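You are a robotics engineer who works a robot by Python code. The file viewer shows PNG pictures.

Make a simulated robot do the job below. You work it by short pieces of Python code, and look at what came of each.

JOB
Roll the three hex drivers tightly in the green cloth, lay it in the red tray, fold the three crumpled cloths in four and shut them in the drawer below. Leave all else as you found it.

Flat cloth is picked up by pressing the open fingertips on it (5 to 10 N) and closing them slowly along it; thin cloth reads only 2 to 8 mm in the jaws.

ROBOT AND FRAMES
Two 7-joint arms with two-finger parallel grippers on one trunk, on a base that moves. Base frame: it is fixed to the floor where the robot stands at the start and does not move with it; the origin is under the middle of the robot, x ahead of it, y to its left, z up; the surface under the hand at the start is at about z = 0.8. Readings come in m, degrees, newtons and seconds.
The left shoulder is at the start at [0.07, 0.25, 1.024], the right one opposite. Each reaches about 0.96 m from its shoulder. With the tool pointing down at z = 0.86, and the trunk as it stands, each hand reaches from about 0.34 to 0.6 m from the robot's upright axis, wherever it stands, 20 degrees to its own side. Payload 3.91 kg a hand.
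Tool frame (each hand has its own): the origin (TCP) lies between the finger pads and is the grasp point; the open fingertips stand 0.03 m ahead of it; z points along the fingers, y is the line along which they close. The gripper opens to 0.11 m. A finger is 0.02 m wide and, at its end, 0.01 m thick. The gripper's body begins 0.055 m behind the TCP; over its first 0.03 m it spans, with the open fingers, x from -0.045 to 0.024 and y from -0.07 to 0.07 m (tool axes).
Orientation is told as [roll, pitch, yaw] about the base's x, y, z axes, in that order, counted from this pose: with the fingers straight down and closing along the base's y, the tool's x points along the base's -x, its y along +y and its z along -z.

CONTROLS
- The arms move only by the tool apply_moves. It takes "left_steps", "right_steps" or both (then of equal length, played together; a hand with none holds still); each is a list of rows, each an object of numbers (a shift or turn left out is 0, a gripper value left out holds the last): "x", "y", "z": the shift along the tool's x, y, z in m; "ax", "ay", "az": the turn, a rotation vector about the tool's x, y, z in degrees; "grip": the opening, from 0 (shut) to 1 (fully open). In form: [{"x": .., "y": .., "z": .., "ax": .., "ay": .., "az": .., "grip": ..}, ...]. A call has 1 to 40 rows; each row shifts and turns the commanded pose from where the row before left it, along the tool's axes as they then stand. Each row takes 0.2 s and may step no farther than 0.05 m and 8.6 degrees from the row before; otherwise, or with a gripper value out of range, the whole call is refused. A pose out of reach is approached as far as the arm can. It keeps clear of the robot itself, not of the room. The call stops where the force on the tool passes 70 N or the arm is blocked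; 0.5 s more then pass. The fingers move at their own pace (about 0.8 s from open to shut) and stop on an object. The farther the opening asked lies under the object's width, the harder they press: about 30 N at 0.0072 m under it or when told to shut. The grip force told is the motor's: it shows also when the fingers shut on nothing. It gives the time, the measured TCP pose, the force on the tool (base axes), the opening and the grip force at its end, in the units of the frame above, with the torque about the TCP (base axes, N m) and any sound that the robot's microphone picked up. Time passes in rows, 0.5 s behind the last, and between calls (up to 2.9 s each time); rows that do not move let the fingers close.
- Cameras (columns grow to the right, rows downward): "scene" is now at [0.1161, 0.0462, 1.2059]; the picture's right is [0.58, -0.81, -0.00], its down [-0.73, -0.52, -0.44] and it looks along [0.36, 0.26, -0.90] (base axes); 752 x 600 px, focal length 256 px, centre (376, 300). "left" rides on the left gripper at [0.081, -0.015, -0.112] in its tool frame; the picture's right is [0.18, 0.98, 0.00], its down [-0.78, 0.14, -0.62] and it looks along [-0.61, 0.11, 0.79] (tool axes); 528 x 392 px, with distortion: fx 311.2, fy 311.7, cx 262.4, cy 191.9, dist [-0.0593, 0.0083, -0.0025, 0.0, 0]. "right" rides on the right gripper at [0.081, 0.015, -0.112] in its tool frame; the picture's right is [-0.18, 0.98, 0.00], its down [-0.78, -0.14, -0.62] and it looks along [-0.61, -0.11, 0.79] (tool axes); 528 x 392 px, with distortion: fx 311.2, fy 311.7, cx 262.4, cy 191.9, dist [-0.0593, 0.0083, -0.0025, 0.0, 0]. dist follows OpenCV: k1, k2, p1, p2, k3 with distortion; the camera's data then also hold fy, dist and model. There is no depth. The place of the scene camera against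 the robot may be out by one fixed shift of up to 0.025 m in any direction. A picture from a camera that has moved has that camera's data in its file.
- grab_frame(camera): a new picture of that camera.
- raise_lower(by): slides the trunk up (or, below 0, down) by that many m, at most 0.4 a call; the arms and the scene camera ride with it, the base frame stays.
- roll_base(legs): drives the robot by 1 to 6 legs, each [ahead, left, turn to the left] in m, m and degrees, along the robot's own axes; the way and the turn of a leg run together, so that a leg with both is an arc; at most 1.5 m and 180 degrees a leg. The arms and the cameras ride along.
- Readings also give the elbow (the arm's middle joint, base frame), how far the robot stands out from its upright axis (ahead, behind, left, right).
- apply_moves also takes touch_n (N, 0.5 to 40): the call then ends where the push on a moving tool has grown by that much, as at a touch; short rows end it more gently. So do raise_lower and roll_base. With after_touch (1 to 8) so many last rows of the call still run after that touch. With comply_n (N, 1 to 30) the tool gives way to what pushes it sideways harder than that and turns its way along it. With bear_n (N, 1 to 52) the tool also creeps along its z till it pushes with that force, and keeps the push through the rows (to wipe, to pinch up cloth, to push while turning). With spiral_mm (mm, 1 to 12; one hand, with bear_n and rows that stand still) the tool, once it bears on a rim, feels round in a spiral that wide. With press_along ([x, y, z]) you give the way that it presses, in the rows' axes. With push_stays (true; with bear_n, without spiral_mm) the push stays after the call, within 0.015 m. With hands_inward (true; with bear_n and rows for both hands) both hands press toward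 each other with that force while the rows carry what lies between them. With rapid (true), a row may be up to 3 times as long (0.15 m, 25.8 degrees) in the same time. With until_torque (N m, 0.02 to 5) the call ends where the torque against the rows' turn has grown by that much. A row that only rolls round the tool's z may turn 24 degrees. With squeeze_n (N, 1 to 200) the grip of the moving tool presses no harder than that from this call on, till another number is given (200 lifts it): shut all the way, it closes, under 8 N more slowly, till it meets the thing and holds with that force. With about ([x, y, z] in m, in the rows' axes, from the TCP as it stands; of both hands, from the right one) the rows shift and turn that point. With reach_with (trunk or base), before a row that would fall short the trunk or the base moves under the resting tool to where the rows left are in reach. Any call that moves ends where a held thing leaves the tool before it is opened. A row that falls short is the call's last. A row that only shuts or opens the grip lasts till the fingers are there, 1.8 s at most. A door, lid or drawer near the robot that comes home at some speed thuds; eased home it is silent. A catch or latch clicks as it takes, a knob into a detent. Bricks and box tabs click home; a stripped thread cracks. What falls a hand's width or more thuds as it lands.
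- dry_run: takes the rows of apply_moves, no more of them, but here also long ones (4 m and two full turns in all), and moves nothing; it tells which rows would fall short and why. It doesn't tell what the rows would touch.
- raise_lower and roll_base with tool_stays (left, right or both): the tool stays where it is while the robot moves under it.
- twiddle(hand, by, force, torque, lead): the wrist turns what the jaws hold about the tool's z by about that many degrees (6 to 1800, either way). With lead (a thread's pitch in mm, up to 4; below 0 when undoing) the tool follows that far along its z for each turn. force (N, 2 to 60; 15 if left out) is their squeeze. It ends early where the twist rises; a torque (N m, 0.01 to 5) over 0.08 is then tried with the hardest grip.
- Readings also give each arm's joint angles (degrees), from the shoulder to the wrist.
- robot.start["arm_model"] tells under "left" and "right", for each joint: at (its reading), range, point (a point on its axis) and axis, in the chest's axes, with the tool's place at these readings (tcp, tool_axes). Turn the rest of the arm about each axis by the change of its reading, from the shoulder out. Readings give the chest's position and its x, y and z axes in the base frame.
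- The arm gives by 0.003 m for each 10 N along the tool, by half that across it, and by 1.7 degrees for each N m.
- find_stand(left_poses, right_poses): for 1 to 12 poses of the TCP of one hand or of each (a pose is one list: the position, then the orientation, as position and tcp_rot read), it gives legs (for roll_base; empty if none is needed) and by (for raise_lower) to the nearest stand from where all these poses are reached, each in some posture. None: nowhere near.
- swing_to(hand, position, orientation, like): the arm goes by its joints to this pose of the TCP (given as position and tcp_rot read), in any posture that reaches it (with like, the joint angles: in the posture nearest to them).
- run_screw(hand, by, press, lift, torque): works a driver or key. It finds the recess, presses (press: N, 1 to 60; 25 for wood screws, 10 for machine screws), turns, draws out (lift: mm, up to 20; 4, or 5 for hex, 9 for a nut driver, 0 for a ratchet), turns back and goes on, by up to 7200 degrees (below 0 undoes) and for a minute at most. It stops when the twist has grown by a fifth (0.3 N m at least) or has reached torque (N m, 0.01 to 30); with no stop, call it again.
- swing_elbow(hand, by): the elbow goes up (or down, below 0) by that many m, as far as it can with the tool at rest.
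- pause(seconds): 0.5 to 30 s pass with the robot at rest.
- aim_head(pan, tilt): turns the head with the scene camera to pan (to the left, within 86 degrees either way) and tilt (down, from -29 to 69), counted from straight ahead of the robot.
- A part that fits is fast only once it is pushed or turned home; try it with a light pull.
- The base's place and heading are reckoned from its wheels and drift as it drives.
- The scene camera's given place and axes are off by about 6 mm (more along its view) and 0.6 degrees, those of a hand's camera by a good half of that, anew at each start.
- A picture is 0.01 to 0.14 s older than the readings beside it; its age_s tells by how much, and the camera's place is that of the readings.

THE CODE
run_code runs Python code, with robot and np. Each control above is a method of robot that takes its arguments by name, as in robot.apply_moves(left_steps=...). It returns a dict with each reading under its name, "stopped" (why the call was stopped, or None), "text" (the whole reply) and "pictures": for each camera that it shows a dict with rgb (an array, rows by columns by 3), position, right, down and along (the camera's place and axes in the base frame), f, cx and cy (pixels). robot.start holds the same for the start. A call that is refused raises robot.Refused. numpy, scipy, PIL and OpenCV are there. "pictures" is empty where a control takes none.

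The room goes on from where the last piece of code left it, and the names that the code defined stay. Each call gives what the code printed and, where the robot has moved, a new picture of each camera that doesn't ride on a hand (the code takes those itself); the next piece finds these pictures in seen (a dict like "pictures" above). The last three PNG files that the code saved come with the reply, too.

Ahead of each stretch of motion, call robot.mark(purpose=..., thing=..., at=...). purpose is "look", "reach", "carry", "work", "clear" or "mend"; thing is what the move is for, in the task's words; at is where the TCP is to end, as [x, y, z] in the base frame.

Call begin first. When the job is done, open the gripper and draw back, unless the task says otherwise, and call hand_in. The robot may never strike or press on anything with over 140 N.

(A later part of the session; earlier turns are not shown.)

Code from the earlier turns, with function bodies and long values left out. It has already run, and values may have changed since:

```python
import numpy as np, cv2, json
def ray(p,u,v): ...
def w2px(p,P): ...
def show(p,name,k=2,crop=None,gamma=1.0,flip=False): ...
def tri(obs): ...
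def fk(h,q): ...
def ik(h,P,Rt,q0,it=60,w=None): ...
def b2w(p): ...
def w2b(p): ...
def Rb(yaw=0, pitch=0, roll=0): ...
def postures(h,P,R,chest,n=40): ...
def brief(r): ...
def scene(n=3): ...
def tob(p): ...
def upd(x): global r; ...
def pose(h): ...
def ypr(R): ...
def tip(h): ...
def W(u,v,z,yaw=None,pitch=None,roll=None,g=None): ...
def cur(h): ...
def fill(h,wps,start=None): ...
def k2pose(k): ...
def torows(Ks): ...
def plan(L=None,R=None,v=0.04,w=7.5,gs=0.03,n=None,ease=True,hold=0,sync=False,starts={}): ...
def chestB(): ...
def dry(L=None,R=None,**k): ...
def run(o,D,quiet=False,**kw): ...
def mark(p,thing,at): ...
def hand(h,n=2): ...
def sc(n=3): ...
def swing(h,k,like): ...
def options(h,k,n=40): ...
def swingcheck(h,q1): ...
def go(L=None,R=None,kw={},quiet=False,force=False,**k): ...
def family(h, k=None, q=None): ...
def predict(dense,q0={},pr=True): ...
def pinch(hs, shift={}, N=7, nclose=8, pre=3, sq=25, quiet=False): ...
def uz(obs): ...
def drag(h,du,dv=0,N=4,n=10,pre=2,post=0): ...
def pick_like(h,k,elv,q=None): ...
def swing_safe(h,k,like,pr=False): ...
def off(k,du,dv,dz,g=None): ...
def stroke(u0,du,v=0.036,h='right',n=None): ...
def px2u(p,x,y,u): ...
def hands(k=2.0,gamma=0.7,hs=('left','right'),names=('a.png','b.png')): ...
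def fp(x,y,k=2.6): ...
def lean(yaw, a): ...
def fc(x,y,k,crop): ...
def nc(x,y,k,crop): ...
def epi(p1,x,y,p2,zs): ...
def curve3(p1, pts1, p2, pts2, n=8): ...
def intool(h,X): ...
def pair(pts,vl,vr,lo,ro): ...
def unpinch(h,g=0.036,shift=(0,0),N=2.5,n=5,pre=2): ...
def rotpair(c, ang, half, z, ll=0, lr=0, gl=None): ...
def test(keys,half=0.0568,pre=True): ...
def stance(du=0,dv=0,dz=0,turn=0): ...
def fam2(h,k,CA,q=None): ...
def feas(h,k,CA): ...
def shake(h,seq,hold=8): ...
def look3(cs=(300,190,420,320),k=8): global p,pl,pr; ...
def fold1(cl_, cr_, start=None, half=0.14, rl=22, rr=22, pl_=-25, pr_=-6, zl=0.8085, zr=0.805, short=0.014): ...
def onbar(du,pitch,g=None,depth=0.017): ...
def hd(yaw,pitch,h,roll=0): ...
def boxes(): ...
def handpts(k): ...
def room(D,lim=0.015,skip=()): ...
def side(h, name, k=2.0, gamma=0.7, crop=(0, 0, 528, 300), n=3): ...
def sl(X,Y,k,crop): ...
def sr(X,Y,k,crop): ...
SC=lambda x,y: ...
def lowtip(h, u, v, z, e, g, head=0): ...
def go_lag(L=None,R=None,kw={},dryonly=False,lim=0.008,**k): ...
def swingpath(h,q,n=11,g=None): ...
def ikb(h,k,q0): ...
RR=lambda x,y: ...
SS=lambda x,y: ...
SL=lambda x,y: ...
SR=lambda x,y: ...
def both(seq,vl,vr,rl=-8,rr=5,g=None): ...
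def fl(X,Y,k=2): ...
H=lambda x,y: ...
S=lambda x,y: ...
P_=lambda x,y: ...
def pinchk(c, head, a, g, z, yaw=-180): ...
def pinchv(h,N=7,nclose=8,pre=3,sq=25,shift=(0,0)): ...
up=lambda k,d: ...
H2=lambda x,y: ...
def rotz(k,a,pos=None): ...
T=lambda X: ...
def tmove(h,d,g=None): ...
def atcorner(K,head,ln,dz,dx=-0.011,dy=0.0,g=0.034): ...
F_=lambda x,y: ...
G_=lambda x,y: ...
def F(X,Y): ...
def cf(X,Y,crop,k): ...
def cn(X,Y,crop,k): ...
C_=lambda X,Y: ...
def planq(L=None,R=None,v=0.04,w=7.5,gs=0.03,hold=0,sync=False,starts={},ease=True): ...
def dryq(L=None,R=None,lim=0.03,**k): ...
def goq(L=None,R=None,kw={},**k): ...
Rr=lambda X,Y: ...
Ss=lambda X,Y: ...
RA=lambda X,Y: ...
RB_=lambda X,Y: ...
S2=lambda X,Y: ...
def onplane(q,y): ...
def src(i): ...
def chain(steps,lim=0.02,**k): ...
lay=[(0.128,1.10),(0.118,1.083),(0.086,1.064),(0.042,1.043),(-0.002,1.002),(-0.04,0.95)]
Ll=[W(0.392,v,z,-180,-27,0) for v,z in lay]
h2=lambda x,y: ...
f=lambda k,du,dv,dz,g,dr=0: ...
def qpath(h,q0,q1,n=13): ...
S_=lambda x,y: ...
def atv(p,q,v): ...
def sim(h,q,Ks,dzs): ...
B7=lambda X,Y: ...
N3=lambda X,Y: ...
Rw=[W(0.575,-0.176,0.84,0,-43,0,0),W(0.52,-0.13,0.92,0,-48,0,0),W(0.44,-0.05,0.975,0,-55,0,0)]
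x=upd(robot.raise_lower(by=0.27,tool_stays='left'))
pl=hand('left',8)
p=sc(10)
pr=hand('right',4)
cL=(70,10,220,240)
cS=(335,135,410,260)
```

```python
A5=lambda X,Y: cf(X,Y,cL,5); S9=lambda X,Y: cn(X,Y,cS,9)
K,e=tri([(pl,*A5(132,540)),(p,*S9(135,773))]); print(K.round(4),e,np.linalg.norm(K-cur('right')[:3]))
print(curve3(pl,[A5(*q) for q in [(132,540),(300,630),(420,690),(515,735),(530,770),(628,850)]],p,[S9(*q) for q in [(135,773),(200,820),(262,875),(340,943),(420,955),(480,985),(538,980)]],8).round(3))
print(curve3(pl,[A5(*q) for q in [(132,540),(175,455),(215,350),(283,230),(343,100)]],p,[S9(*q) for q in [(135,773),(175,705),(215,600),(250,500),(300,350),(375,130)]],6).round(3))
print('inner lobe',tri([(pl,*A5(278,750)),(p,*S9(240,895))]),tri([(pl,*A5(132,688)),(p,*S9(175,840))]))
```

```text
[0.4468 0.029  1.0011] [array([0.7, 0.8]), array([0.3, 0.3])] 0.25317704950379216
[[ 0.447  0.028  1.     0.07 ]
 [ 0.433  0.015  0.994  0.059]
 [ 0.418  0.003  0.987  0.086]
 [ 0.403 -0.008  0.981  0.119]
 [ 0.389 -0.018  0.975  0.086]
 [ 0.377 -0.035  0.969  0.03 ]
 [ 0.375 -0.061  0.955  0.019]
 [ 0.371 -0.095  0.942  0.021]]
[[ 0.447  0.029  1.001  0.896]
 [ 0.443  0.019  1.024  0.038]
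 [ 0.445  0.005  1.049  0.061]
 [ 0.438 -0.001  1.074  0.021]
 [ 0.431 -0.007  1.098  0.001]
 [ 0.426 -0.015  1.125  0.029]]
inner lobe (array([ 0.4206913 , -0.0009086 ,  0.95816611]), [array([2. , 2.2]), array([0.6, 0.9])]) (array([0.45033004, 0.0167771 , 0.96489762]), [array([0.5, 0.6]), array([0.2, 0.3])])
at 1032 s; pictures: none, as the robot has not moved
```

```python
k=cur('right'); Rw=[rotz(k,30,(0.34,0.04,1.245))]
Lw=[W(0.34,0.225,1.015,*hd(0,-66,-78),0.03),W(0.33,0.19,1.03,*hd(0,-70,-106),0.028)]
o,D=dryq(Lw,Rw,v=0.02,w=5)
Lg=[W(0.30,0.10,1.0,*hd(0,-70,-108),0)]
Ls=[W(0.34,0.125,1.01,*hd(-25,-72,-75)),W(0.37,0.13,1.03,*hd(-70,-68,-40)),W(0.385,0.115,1.07,*hd(-130,-48,-15)),W(0.385,0.10,1.105,-180,-28,0)]
Rs=[W(0.28,0.02,1.22,*hd(-15,-54,22)),W(0.21,0.03,1.18,*hd(-40,-50,12)),W(0.16,0.07,1.135,*hd(-70,-44,4)),W(0.136,0.105,1.105,-90,-38,0)]
Rl=[W(0.136,v,z,-90,pp,0) for (v,z),pp in zip(lay,[-38,-37,-34,-30,-25,-20])]
L,R,n=fold1((0.38,0.10),(0.125,0.092),half=0.144,rl=16,rr=22,pl_=-22,zl=0.815,zr=0.808,short=0.022)
for a in R: a[3]-=90; a[4]=-12
chain([('pre',Lw,Rw),('grasp',Lg,[Rw[0]]),('spread',Ls,Rs),('lay',Ll,Rl),('fold',L,R)],v=0.025)
```

```text
14 rows: every row is in reach
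 model left err 0.0001 elbow v 0.55 0.68 zmin 1.21 j6 61 end [0.15 0.55 1.34] [  83.   38. -126.   69.    9.   61.   55.]
 model right err 0.0002 elbow v -0.09 -0.09 zmin 1.08 j6 92 end [-0.04 -0.09  1.08] [ 37. -10. -15. 107.  19. -92. -11.]
  shelf distance 0.195
  left {}
  right {}
  hands apart 0.24 14
== pre 10
 model left err 0.0002 elbow v 0.55 0.68 zmin 1.21 j6 61 end [0.15 0.55 1.34] [  84.   38. -128.   69.   11.   61.   54.]
 model right err 0.0001 elbow v -0.09 -0.09 zmin 1.08 j6 92 end [-0.04 -0.09  1.08] [ 37. -10. -15. 107.  19. -92. -12.]
  shelf distance 0.195
  left {}
  right {}
  hands apart 0.24 10
== grasp 6
 model left err 0.0001 elbow v 0.5 0.55 zmin 1.32 j6 61 end [0.17 0.5  1.32] [  80.   30. -126.   69.   12.   53.   53.]
 model right err 0.0001 elbow v -0.09 -0.09 zmin 1.08 j6 92 end [-0.04 -0.09  1.08] [ 37. -10. -15. 107.  19. -92. -12.]
  shelf distance 0.195
  left {}
  right {}
  hands apart 0.197 6
== spread 27
 model left err 0.0001 elbow v 0.45 0.61 zmin 1.19 j6 72 end [0.19 0.45 1.39] [  91.   23. -105.   91.   62.  -72.  -94.]
 model right err 0.0001 elbow v -0.09 0.04 zmin 1.02 j6 99 end [-0.26  0.04  1.02] [ -0. -22. -39. 126. -33. -99.  98.]
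  shelf distance 0.263
  left {}
  right {}
  hands apart 0.045 21
== lay 12
 model left err 0.0002 elbow v 0.28 0.47 zmin 1.28 j6 72 end [0.17 0.28 1.28] [  76.   -1. -108.   57.   58.  -62.  -96.]
 model right err 0.0002 elbow v -0.04 0.04 zmin 0.99 j6 101 end [-0.27 -0.04  0.99] [ -1. -11. -15. 118. -12. -99.  89.]
  shelf distance 0.354
  left {}
  right {}
  hands apart 0.096 12
== fold 10
 model left err 0.0002 elbow v 0.28 0.41 zmin 1.21 j6 62 end [0.15 0.41 1.21] [  64.   17. -107.   63.   56.  -35. -102.]
 model right err 0.0002 elbow v -0.04 0.01 zmin 0.99 j6 104 end [-0.26  0.01  1.01] [  0. -17. -32.  84. -39. -91. 112.]
  shelf distance 0.364
  left {'fingers/bench': (0.0079, 10)}
  right {'fingers/bench': (0.005, 10)}
  hands apart 0.096 0
at 1032 s; pictures: scene
```

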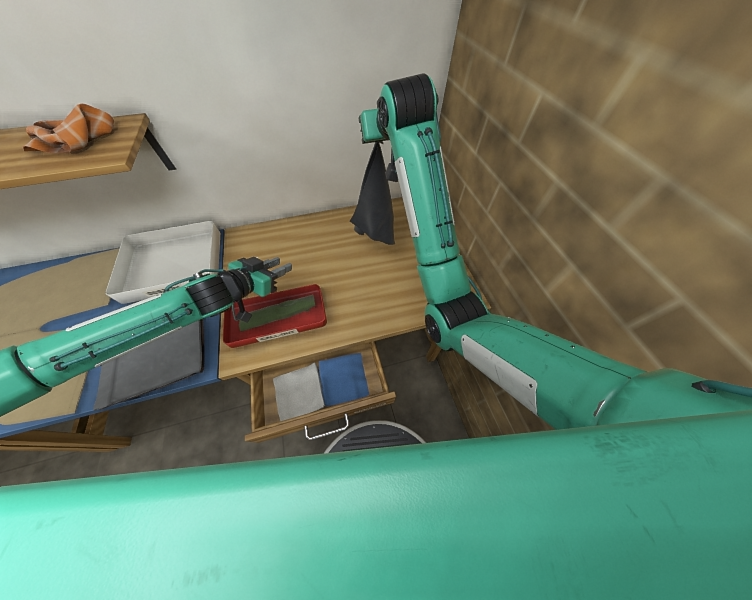

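```python
Rw=[rotz(k,38,(0.35,0.035,1.245))]
Lw=[W(0.335,0.225,1.015,*hd(0,-66,-74),0.03),W(0.32,0.185,1.028,*hd(0,-70,-100),0.028)]
o,D=dryq(Lw,Rw,v=0.016,w=4.5)
mark('reach','corner of the black cloth',[0.31,0.12,1.015])
goq(Lw,Rw,v=0.016,w=4.5,hold=5)
pl=hand('left',2); p=sc(3)
cL=(150,20,370,250); cS=(295,150,390,290)
show(pl,'a.png',k=4,gamma=0.6,flip=True,crop=cL); show(p,'c.png',k=8,gamma=0.5,crop=cS)
```

```text
14 rows: every row is in reach
 model left err 0.0001 elbow v 0.57 0.68 zmin 1.21 j6 51 end [0.14 0.57 1.34] [  83.   42. -125.   76.   10.   51.   55.]
 model right err 0.0002 elbow v -0.1 -0.09 zmin 1.09 j6 92 end [-0.03 -0.1   1.09] [ 39.  -8. -13. 103.  28. -92. -18.]
  shelf distance 0.217
  left {}
  right {}
  hands apart 0.243 14
t=1035.5 stop=None base=[-0.2985, 0.1901, -18.6] chest z=1.3862
 left: P[0.325  0.213  1.0386] tip[0.3203 0.1853 1.0283] rpy[ -0.2 -69.9 -99.5] F[-0.2 -0.1 -0.1] op=0.0291 gf=0.0 el[0.13 0.58 1.34] q[  83   43 -123   77    8   50   56]
 right: P[0.3307 0.0197 1.2637] tip[0.3498 0.0348 1.2462] rpy[  0.1 -54.4  38.1] F[ 0.2 -1.6 -1.1] op=0.0018 gf=30.0 el[-0.03 -0.11  1.09] q[ 39  -8 -13 104  28 -93 -18]
  | left joints allow a turn about the tool's z of: [260.0, -130.0]
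  | right joints allow a turn about the tool's z of: [20.0, -330.0]
  | stops so far: 1
at 1036 s; pictures: scene, a.png, c.png
```

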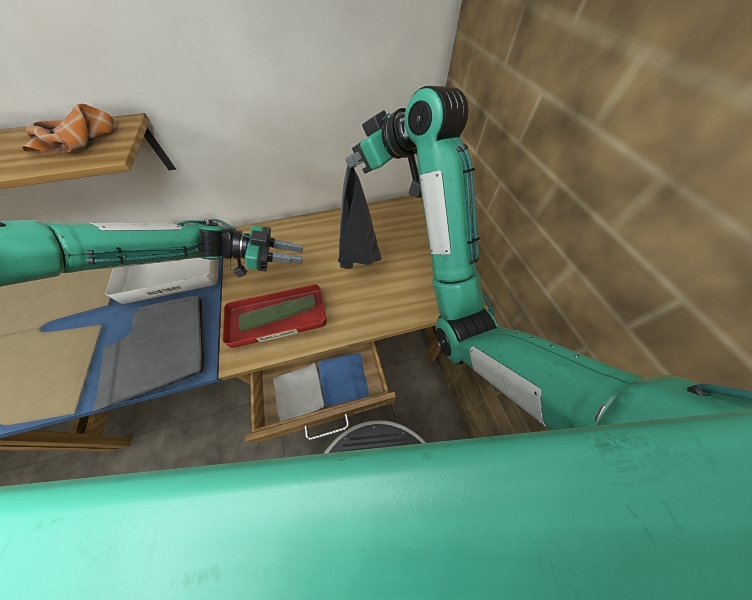

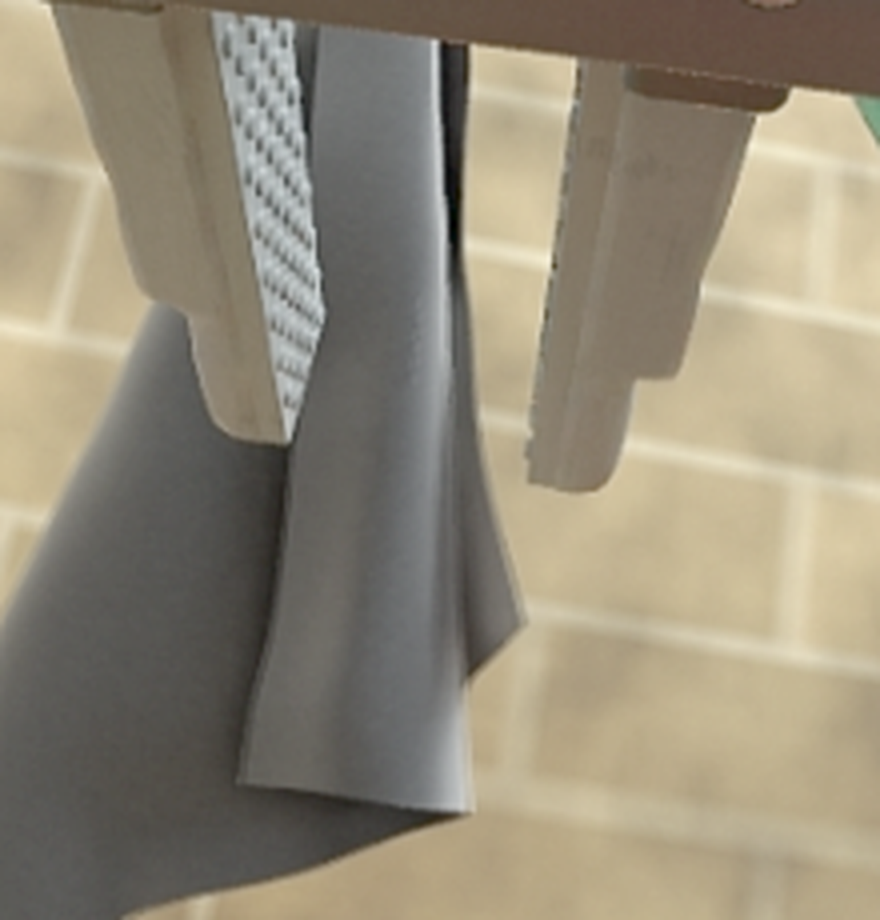

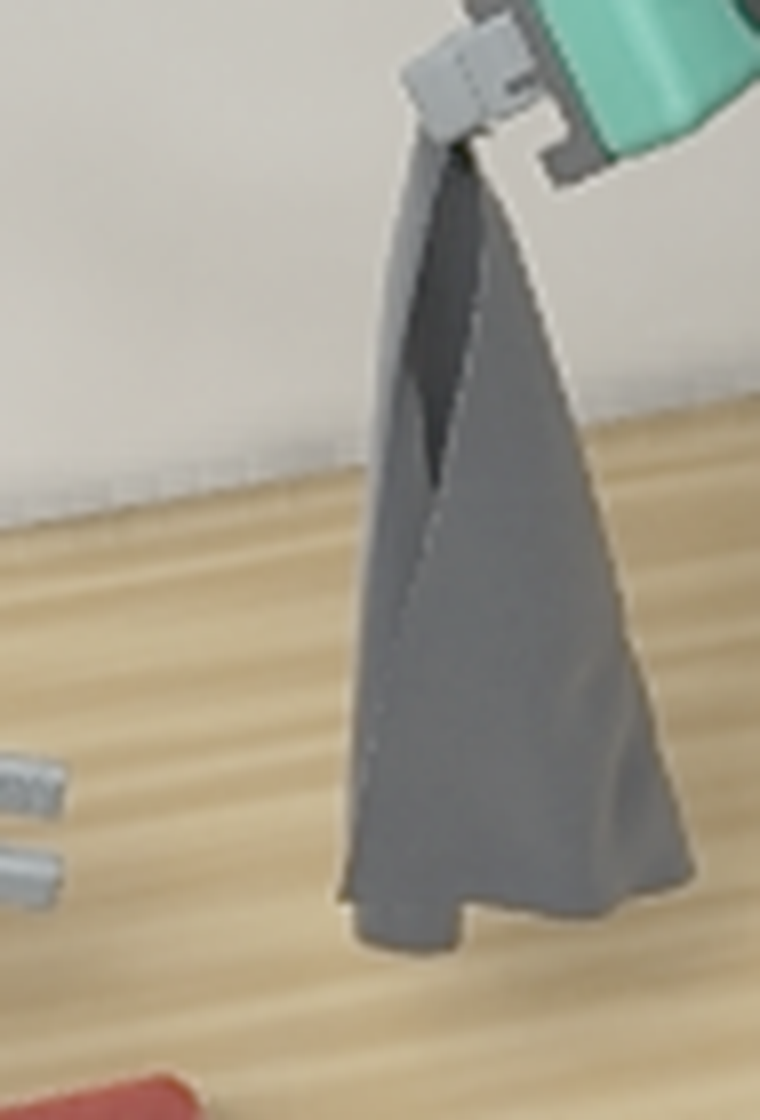

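```python
pl=hand('left',6); p=sc(8); plA=pl
cS=(325,225,375,285)
show(pl,'a.png',k=4,gamma=0.6,flip=True,crop=cL); show(p,'c.png',k=16,gamma=0.5,crop=cS)
A4=lambda X,Y: cf(X,Y,cL,4); S8=lambda X,Y: cn(X,Y,(295,150),8)
K,e=tri([(pl,*A4(527,623)),(p,*S8(340,900))]); print(K.round(4),e,np.linalg.norm(K-cur('right')[:3]),intool('left',K).round(3))
print('lobe',tri([(pl,*A4(472,812)),(p,*S8(420,953))]),tri([(pl,*A4(400,805)),(p,*S8(357,935))]))
print('edge',curve3(pl,[A4(*q) for q in [(527,623),(500,520),(478,420),(465,260),(468,100)]],p,[S8(*q) for q in [(340,900),(355,820),(378,735),(400,640),(440,490),(480,290)]],6).round(3))
```

```text
[0.2885 0.1004 1.0055] [array([1.3, 1.6]), array([0.1, 0.6])] 0.2569751315385367 [-0.009 -0.017  0.091]
lobe (array([0.28952023, 0.07575233, 0.96725161]), [array([1. , 1.3]), array([0. , 0.5])]) (array([0.30519424, 0.09565855, 0.96795759]), [array([-0.2, -0.2]), array([ 0. , -0.1])])
edge [[0.288 0.1   1.005 1.274]
 [0.294 0.094 1.023 0.028]
 [0.301 0.085 1.044 0.162]
 [0.306 0.076 1.069 0.121]
 [0.31  0.066 1.097 0.046]
 [0.313 0.054 1.129 0.132]]
at 1038 s; pictures: a.png, c.png
```

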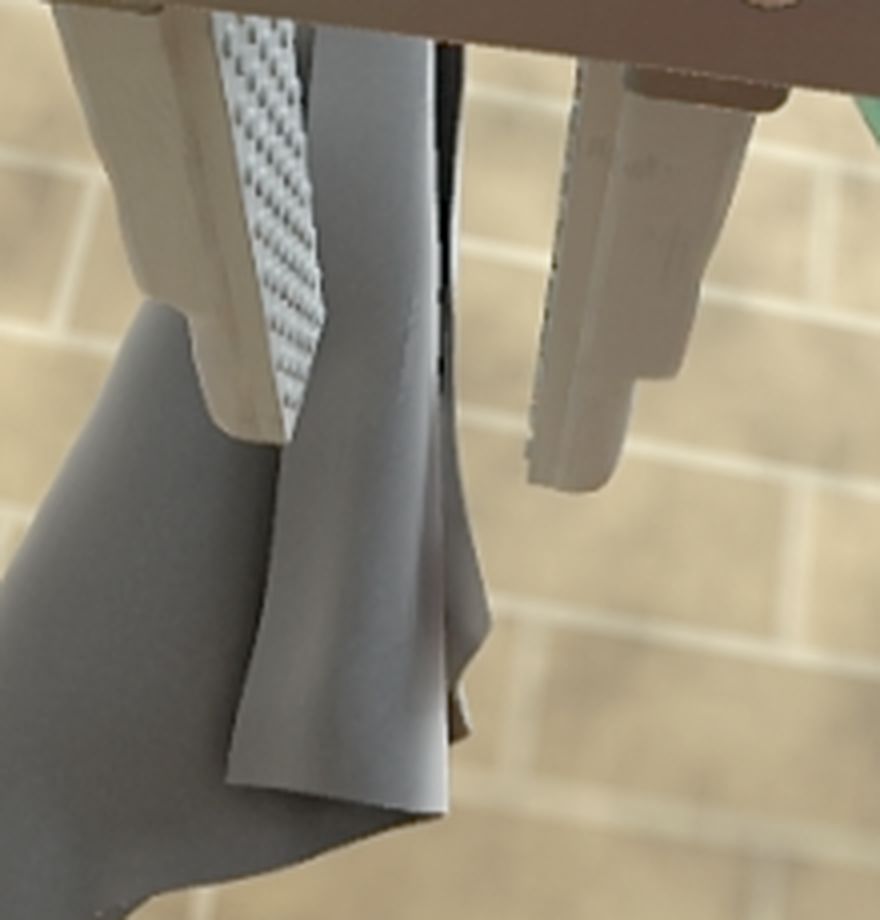

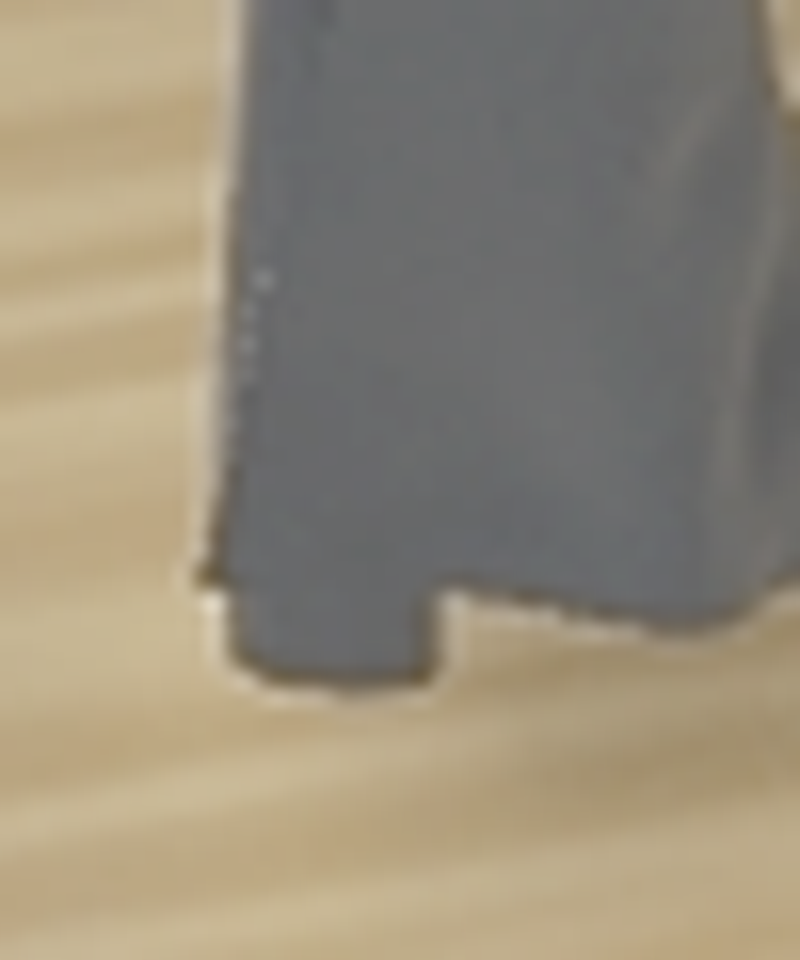

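```python
S16=lambda X,Y: cn(X,Y,cS,16)
K,e=tri([(pl,*A4(491,622)),(p,*S16(200,580))]); print(K.round(4),e,np.linalg.norm(K-cur('right')[:3]))
print('lobe',tri([(pl,*A4(447,812)),(p,*S16(350,688))]),tri([(pl,*A4(380,805)),(p,*S16(232,650))]))
wp=atcorner(K,-97,-72,-0.012,dx=-0.011,dy=-0.007,g=0.026); print(np.round(wp,3))
o,D=dryq([wp],v=0.02); goq([wp],v=0.018,hold=1)
pl=hand('left',4); p=sc(6); cS=(305,225,375,285)
show(pl,'a.png',k=4,gamma=0.6,flip=True,crop=cL); show(p,'c.png',k=14,gamma=0.5,crop=cS)
```

```text
[0.2948 0.0994 1.0042] [array([0.8, 1. ]), array([0.1, 0.4])] 0.2565141857128667
lobe (array([0.29470076, 0.07659072, 0.96660206]), [array([1.1, 1.4]), array([0. , 0.5])]) (array([0.30935953, 0.09524326, 0.96774461]), [array([0.3, 0.5]), array([0. , 0.1])])
[   0.289    0.108    1.018 -111.67    20.56   -70.729    0.026]
6 rows: every row is in reach
 model left err 0.0001 elbow v 0.56 0.58 zmin 1.31 j6 51 end [0.14 0.56 1.31] [  78.   39. -119.   82.   13.   39.   53.]
  shelf distance 0.217
  left {}
t=1039.4 stop=None base=[-0.2985, 0.1901, -18.6] chest z=1.3868
 left: P[0.2927 0.1362 1.028 ] tip[0.289  0.1079 1.0187] rpy[ -0.5 -72.  -96.9] F[-0.2  0.1 -0.4] op=0.0261 gf=0.1 el[0.14 0.56 1.31] q[  79   39 -119   83   13   39   53]
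 right: P[0.3307 0.0196 1.2637] tip[0.3499 0.0347 1.2462] rpy[  0.1 -54.4  38.1] F[ 0.4 -1.7 -1. ] op=0.0018 gf=29.9 el[-0.03 -0.11  1.09] q[ 39  -8 -13 104  28 -93 -18]
  | left joints allow a turn about the tool's z of: [270.0, -140.0]
  | stops so far: 1
at 1039 s; pictures: scene, a.png, c.png
```

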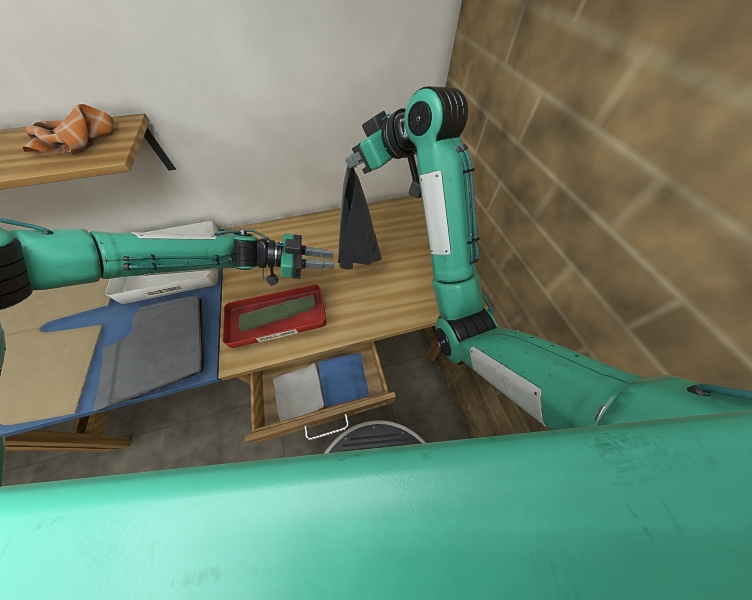

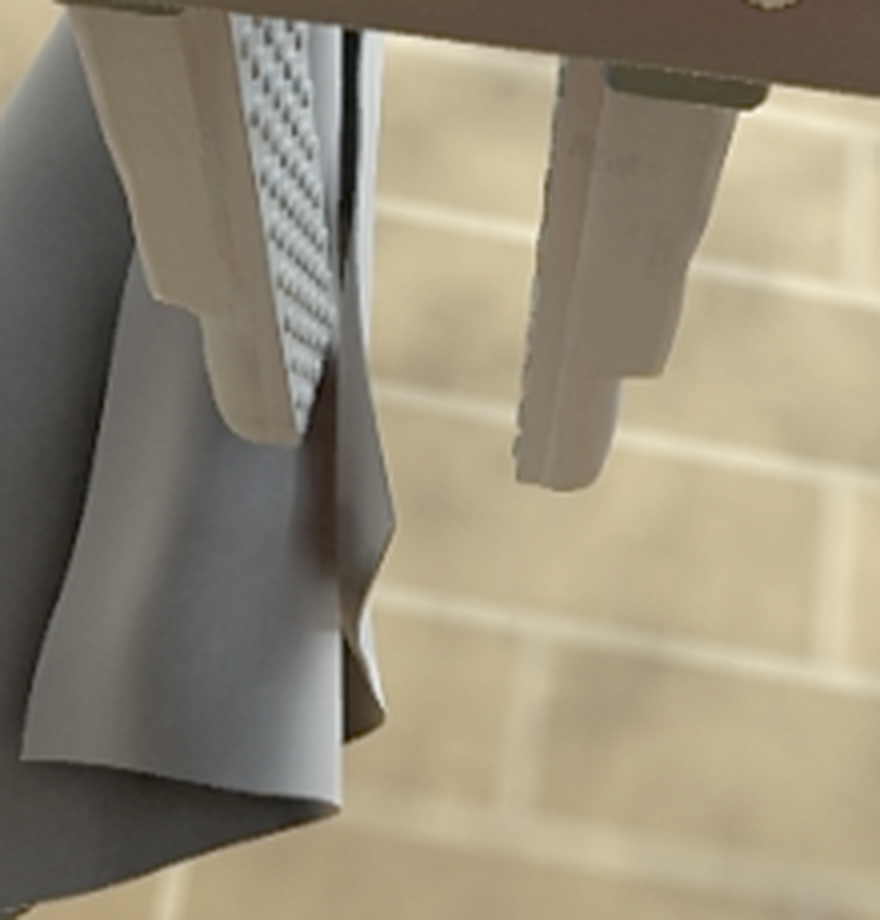

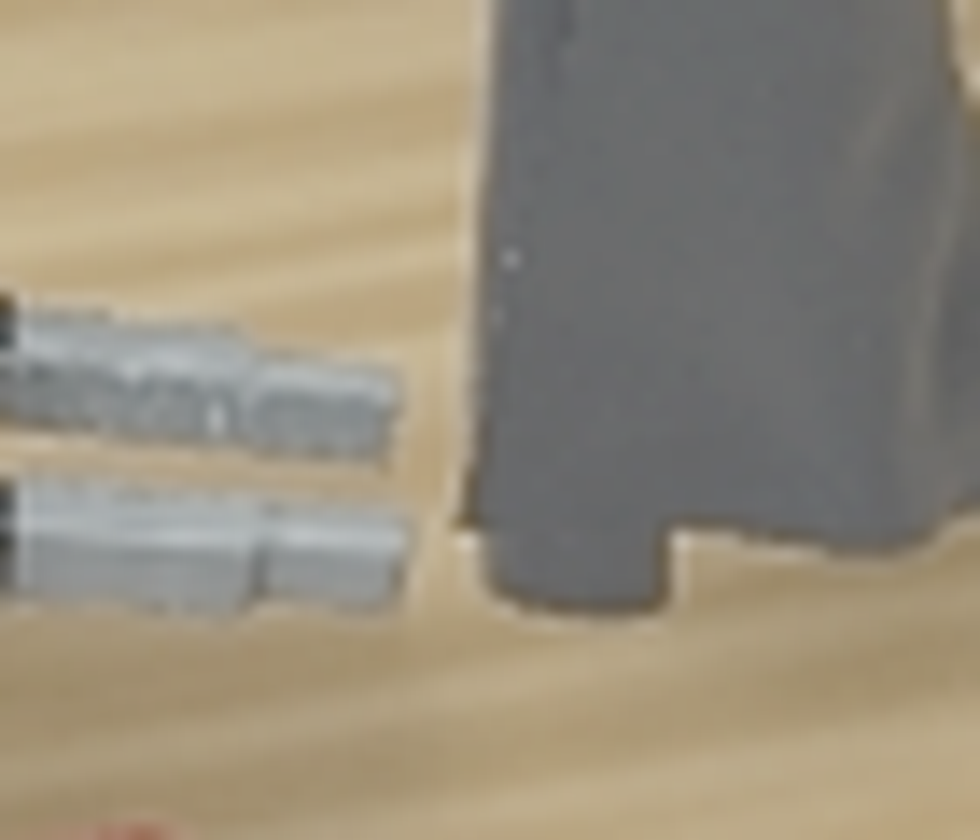

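```python
S14=lambda X,Y: cn(X,Y,cS,14)
for nm,obs in [('K two views',[(plA,*A4(491,622)),(pl,*A4(395,525))]),('K scene',[(p,*S14(452,524)),(pl,*A4(395,525))]),('lobe bottom',[(plA,*A4(447,812)),(pl,*A4(340,806))]),('K2',[(plA,*A4(227,782)),(pl,*A4(22,757))]),('low edge',[(plA,*A4(452,680)),(pl,*A4(360,625))])]:
    X,e=tri(obs); print(nm,X.round(4),e,intool('left',X).round(4))
P,R_=pose('left')
for s in (-1,1):
    for x in (-0.01,0.01):
        X=P+R_@np.array([x,s*0.013,0.03]); print(s,x,((w2px(p,X)-cS[:2]+0.5)*14).round(),((np.array(cL[2:])-w2px(pl,X)-0.5)*4).round())
for dz in (0.015,0.03): print(dz,[((np.array(cL[2:])-w2px(pl,P+R_@np.array([x,0.013,0.03+dz]))-0.5)*4).round() for x in (-0.01,0.01)])
```

```text
K two views [0.2898 0.0774 1.0048] [array([-1.3,  1.2]), array([ 1.8, -1.6])] [0.0038 0.0048 0.033 ]
K scene [0.2906 0.1004 1.0044] [array([0.1, 0.5]), array([1.5, 1.9])] [0.0114 0.0026 0.0114]
lobe bottom [0.2889 0.0446 0.9622] [array([-0.3,  0.8]), array([ 0.4, -1. ])] [0.0344 0.0083 0.0772]
K2 [0.3386 0.0604 0.9625] [array([-0.2,  0.5]), array([ 0.3, -0.6])] [0.0407 0.0555 0.0561]
low edge [0.2915 0.0407 0.9907] [array([-0.9,  1.1]), array([ 1.2, -1.5])] [0.0061 0.0112 0.0718]
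-1 -0.01 [422. 514.] [532. 355.]
-1 0.01 [403. 582.] [512. 489.]
1 -0.01 [413. 411.] [343. 326.]
1 0.01 [395. 481.] [309. 456.]
0.015 [array([349., 383.]), array([317., 508.])]
0.03 [array([354., 433.]), array([325., 553.])]
at 1039 s; pictures: none, as the robot has not moved
```

```python
goq([tmove('left',(0.0,-0.0005,0.032))],v=0.008,hold=1)
pl=hand('left',4); p=sc(6)
show(pl,'a.png',k=4,gamma=0.6,flip=True,crop=cL); show(p,'c.png',k=14,gamma=0.5,crop=cS)
```

```text
t=1040.9 stop=None base=[-0.2985, 0.1901, -18.6] chest z=1.3868
 left: P[0.2883 0.1055 1.0176] tip[0.2846 0.0772 1.0083] rpy[ -0.5 -72.  -96.9] F[0. 0. 0.] op=0.0261 gf=0.1 el[0.15 0.54 1.3 ] q[  77   36 -118   82   13   37   52]
 right: P[0.3307 0.0196 1.2637] tip[0.3499 0.0347 1.2462] rpy[  0.1 -54.4  38.1] F[ 0.4 -1.8 -1.1] op=0.0018 gf=29.9 el[-0.03 -0.11  1.09] q[ 39  -8 -13 104  28 -93 -18]
  | left joints allow a turn about the tool's z of: [270.0, -140.0]
  | stops so far: 1
at 1042 s; pictures: scene, a.png, c.png
```

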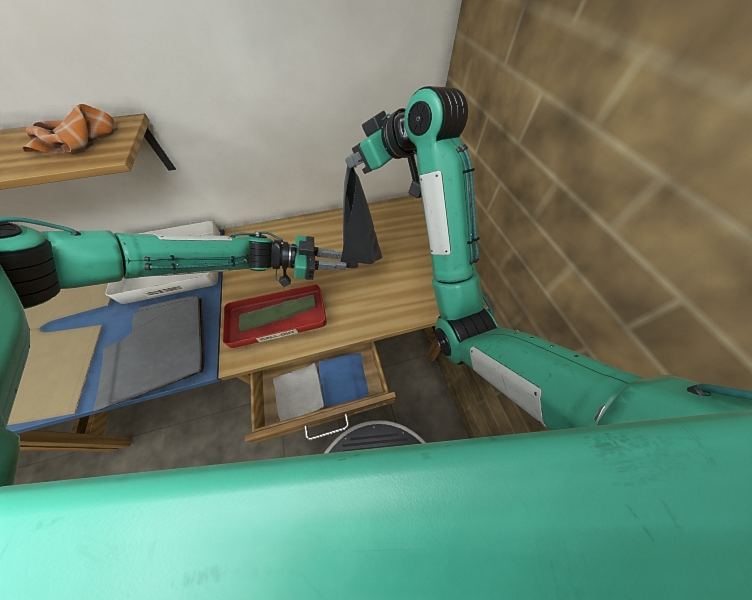

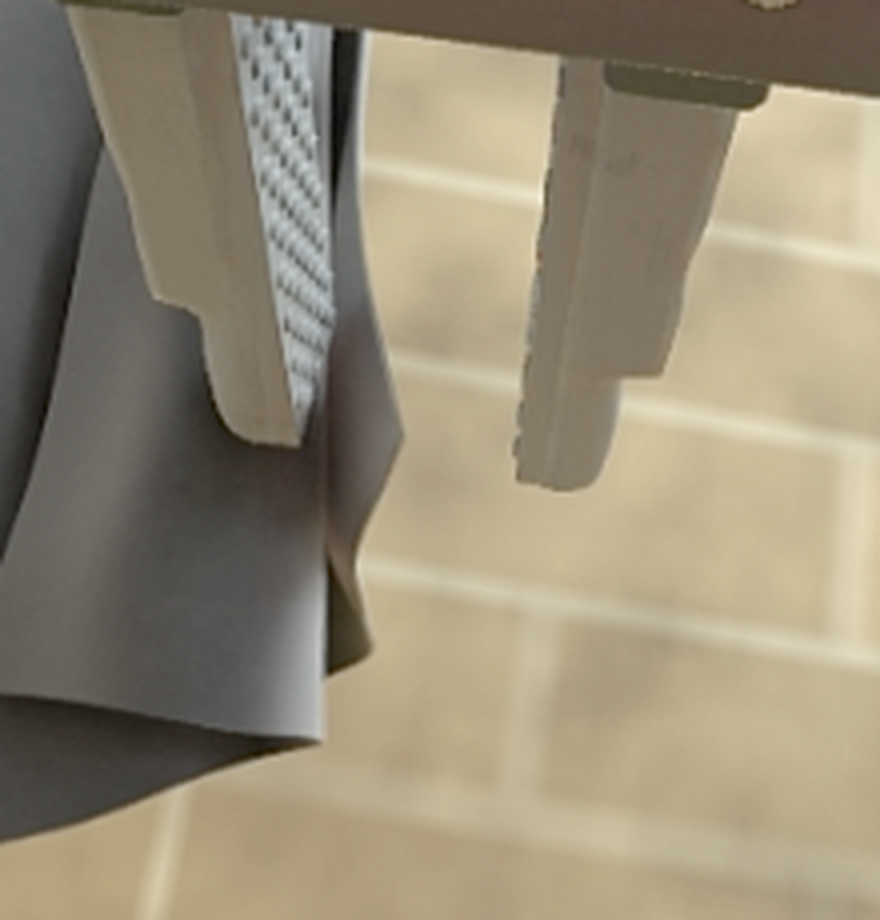

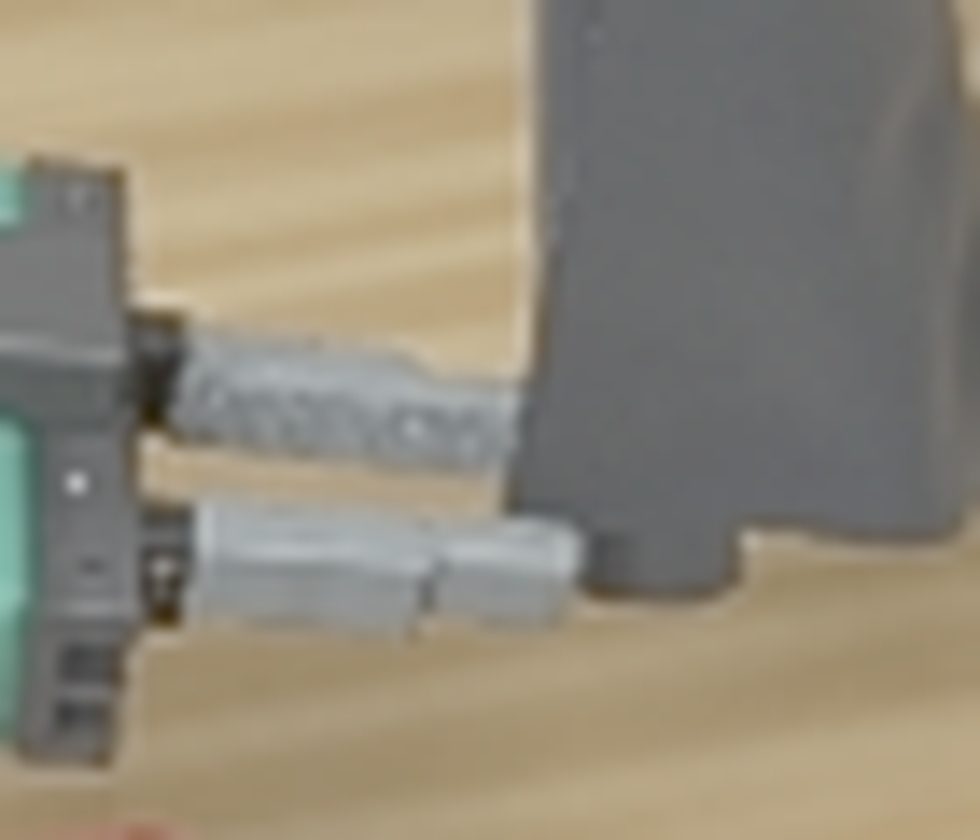

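```python
X,e=tri([(p,*S14(503+12,517+15)),(pl,*A4(402,435))]); print(intool('left',X).round(4),e)
goq([tmove('left',(0.0,-0.006,0.002),0.024),tmove('left',(-0.001,-0.009,0.007),0.022)],v=0.005,hold=1)
pl=hand('left',4); p=sc(6)
show(pl,'a.png',k=4,gamma=0.6,flip=True,crop=cL); show(p,'c.png',k=14,gamma=0.5,crop=cS)
```

```text
[ 0.009   0.0012 -0.0093] [array([0.1, 0.3]), array([1.1, 1.4])]
t=1043.0 stop=None base=[-0.2985, 0.1901, -18.6] chest z=1.3868
 left: P[0.2789 0.1005 1.0171] tip[0.2753 0.0722 1.0078] rpy[ -0.6 -72.  -96.7] F[-0.3 -0.1 -0.1] op=0.0231 gf=0.0 el[0.15 0.54 1.3 ] q[  76   36 -118   83   13   35   52]
 right: P[0.3308 0.0195 1.2636] tip[0.3499 0.0346 1.2461] rpy[  0.2 -54.4  38.1] F[ 0.4 -1.9 -0.9] op=0.0018 gf=29.6 el[-0.03 -0.11  1.09] q[ 39  -8 -13 104  28 -93 -18]
  | left joints allow a turn about the tool's z of: [270.0, -140.0]
  | stops so far: 1
at 1043 s; pictures: scene, a.png, c.png
```

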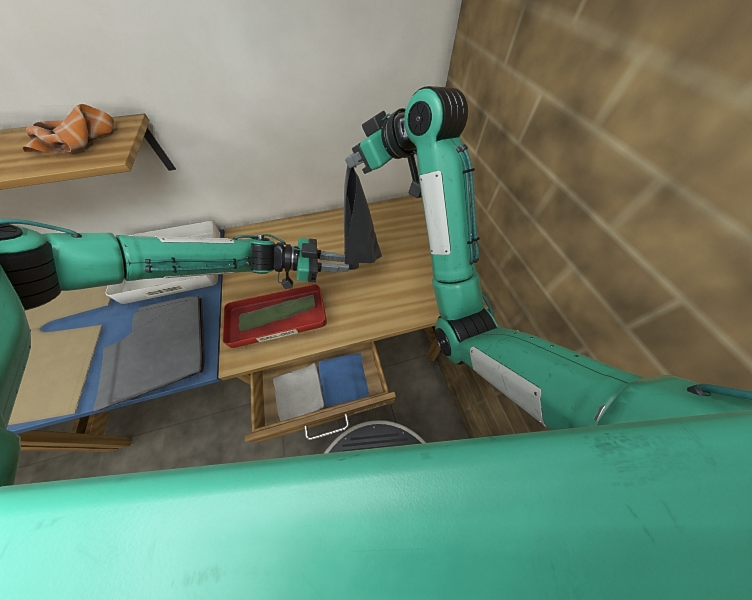

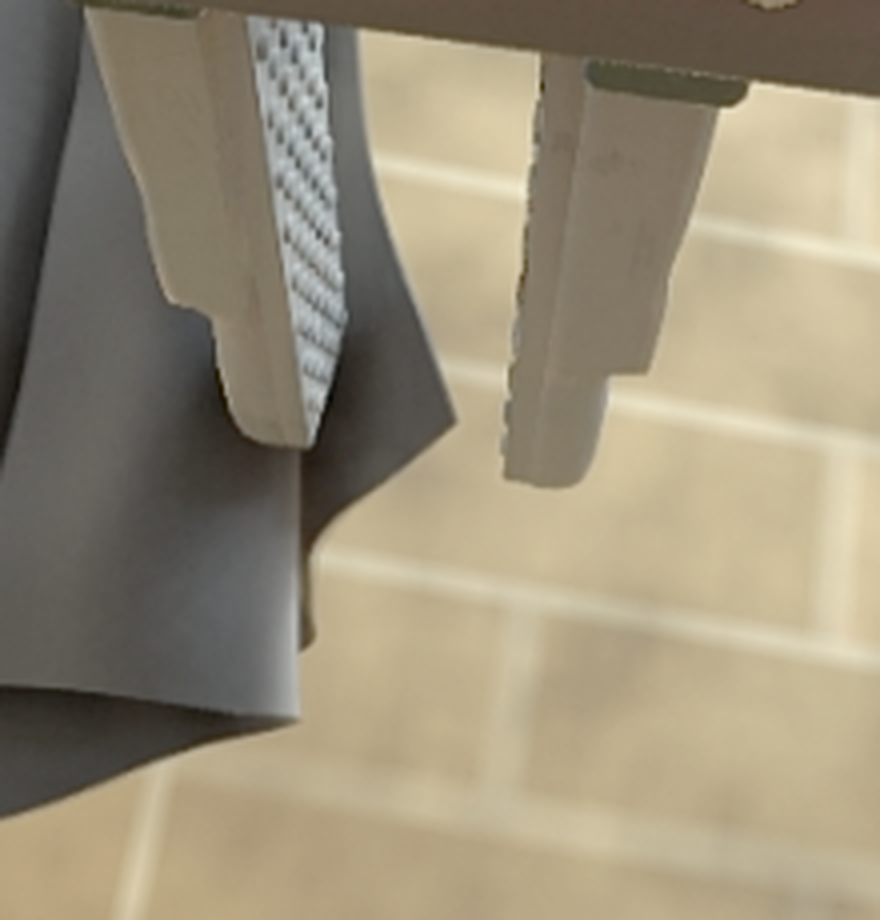

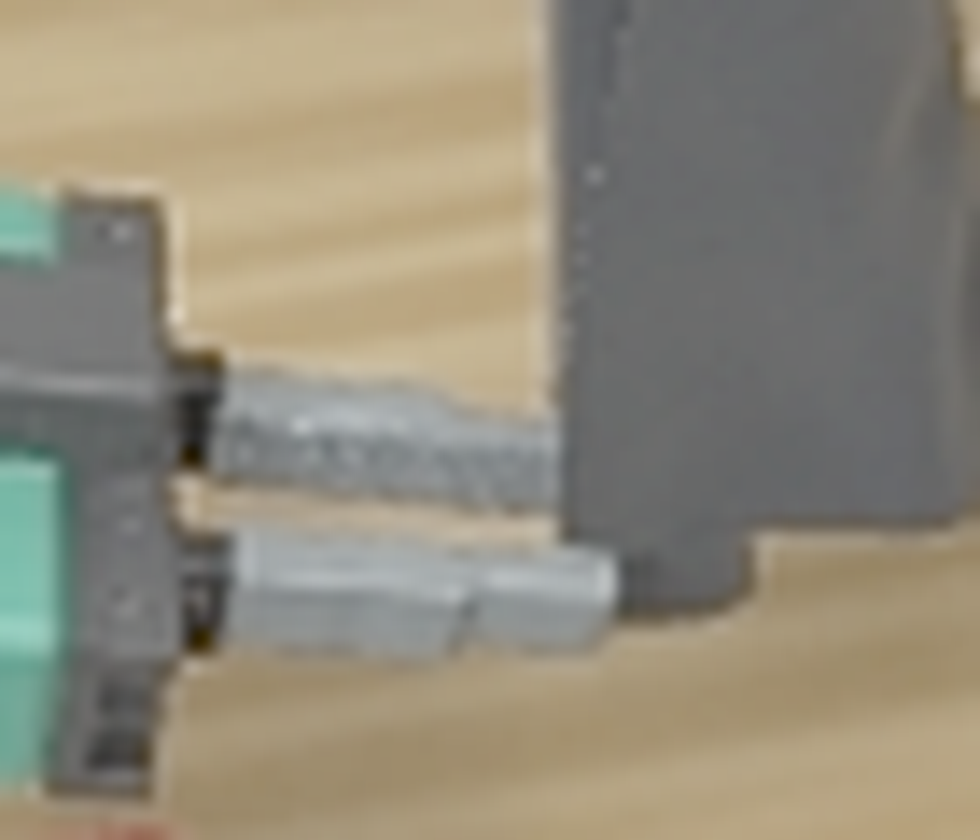

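```python
k=cur('left'); R0_=Rb(*k[3:6]); piv=k[:3]+R0_@np.array([0,0.0115,0])
o1=hd(0,-72,-68); R1=Rb(*o1); wp=W(*(piv-R1@np.array([0,0.0115,0])+R1@np.array([0.001,0,0.001])),*o1,0.023)
goq([wp],w=5,hold=1)
pl=hand('left',4); p=sc(6)
show(pl,'a.png',k=4,gamma=0.6,flip=True,crop=cL); show(p,'c.png',k=14,gamma=0.5,crop=cS)
```

```text
t=1045.4 stop=None base=[-0.2985, 0.1901, -18.6] chest z=1.3868
 left: P[0.2647 0.0924 1.0159] tip[0.2754 0.0659 1.0066] rpy[ -0.1 -72.  -67.9] F[-0.   0.3 -0.2] op=0.0231 gf=0.1 el[0.06 0.59 1.18] q[ 47  43 -82 101  20  -4  36]
 right: P[0.3306 0.0197 1.2638] tip[0.3497 0.0347 1.2463] rpy[  0.1 -54.4  38.1] F[ 0.4 -1.8 -1. ] op=0.0018 gf=30.1 el[-0.03 -0.11  1.09] q[ 39  -8 -13 104  28 -93 -18]
  | left joints allow a turn about the tool's z of: [330.0, -230.0]
  | stops so far: 1
at 1046 s; pictures: scene, a.png, c.png
```

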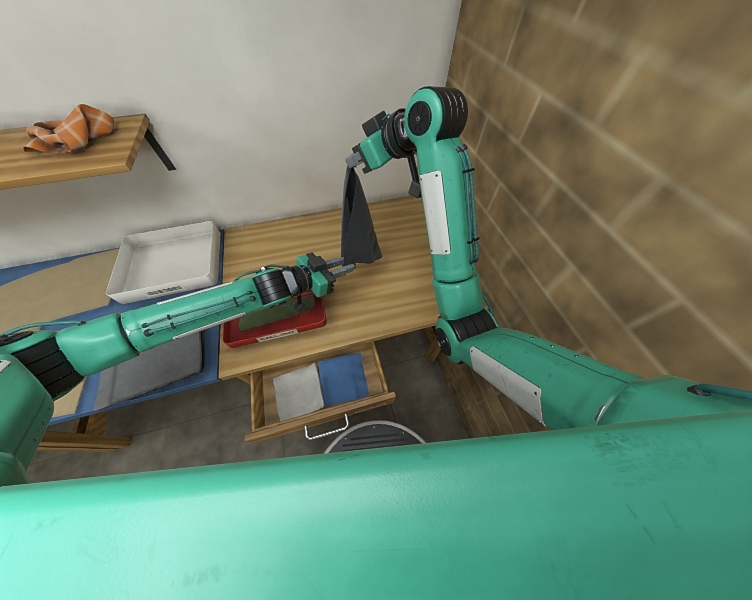

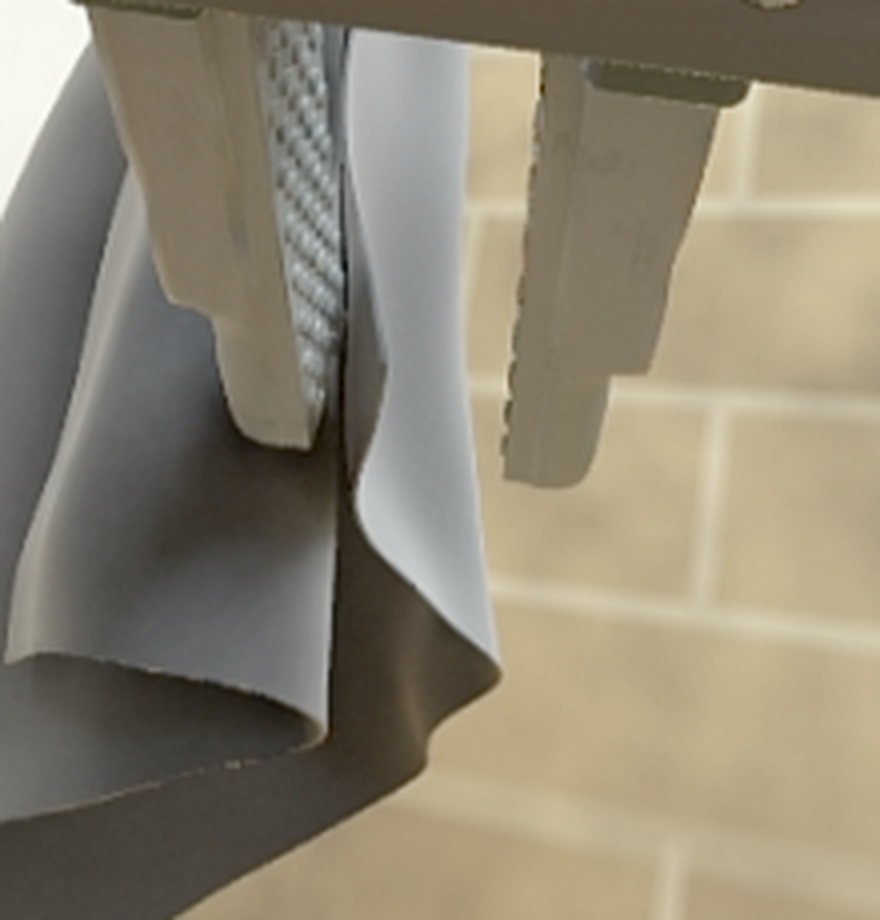

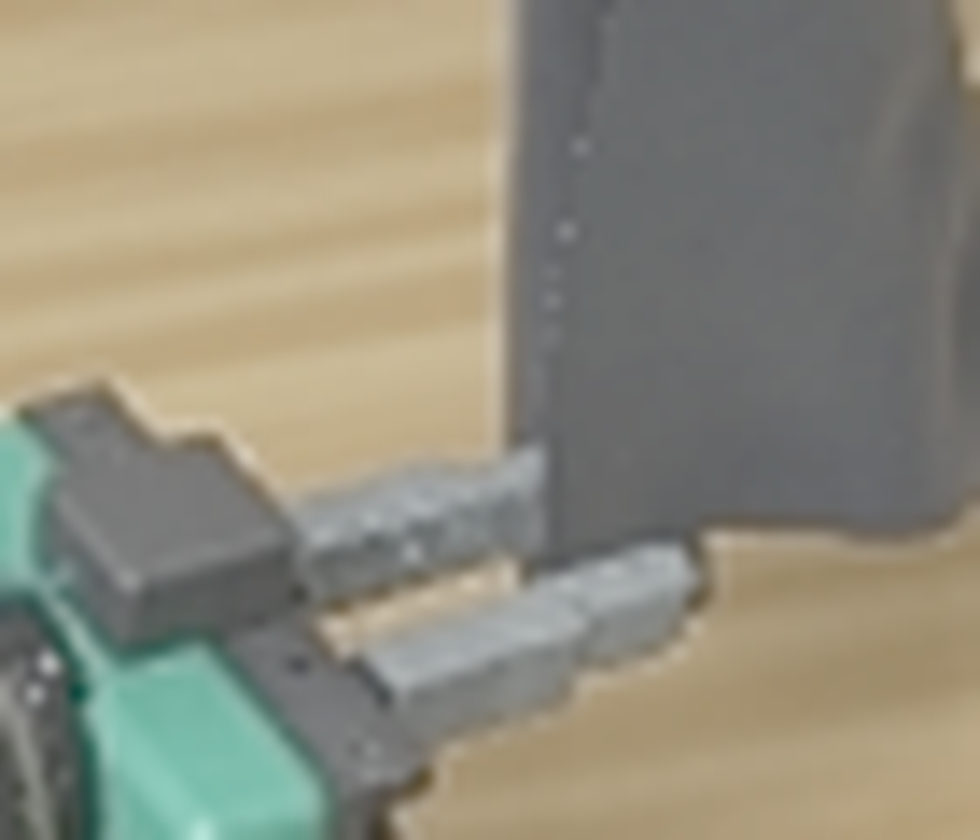

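```python
X,e=tri([(p,*S14(548+12,565+15)),(pl,*A4(388,365))]); d=intool('left',X); print(d.round(4),e)
P,R_=pose('left'); o=np.array(pl['position']); dd=R_.T@ray(pl,*A4(388,365)); a=R_.T@(o-P)
for zz in (-0.012,-0.018,-0.024,-0.03): t=(zz+0.03-a[2])/dd[2]; print((a+t*dd-[0,0,0.03]).round(4))
```

```text
[ 0.0058  0.0031 -0.0167] [array([-0.2, -0.2]), array([-1.1, -1. ])]
[ 0.0025  0.0044 -0.012 ]
[ 0.0061  0.0035 -0.018 ]
[ 0.0097  0.0026 -0.024 ]
[ 0.0133  0.0017 -0.03  ]
at 1046 s; pictures: none, as the robot has not moved
```

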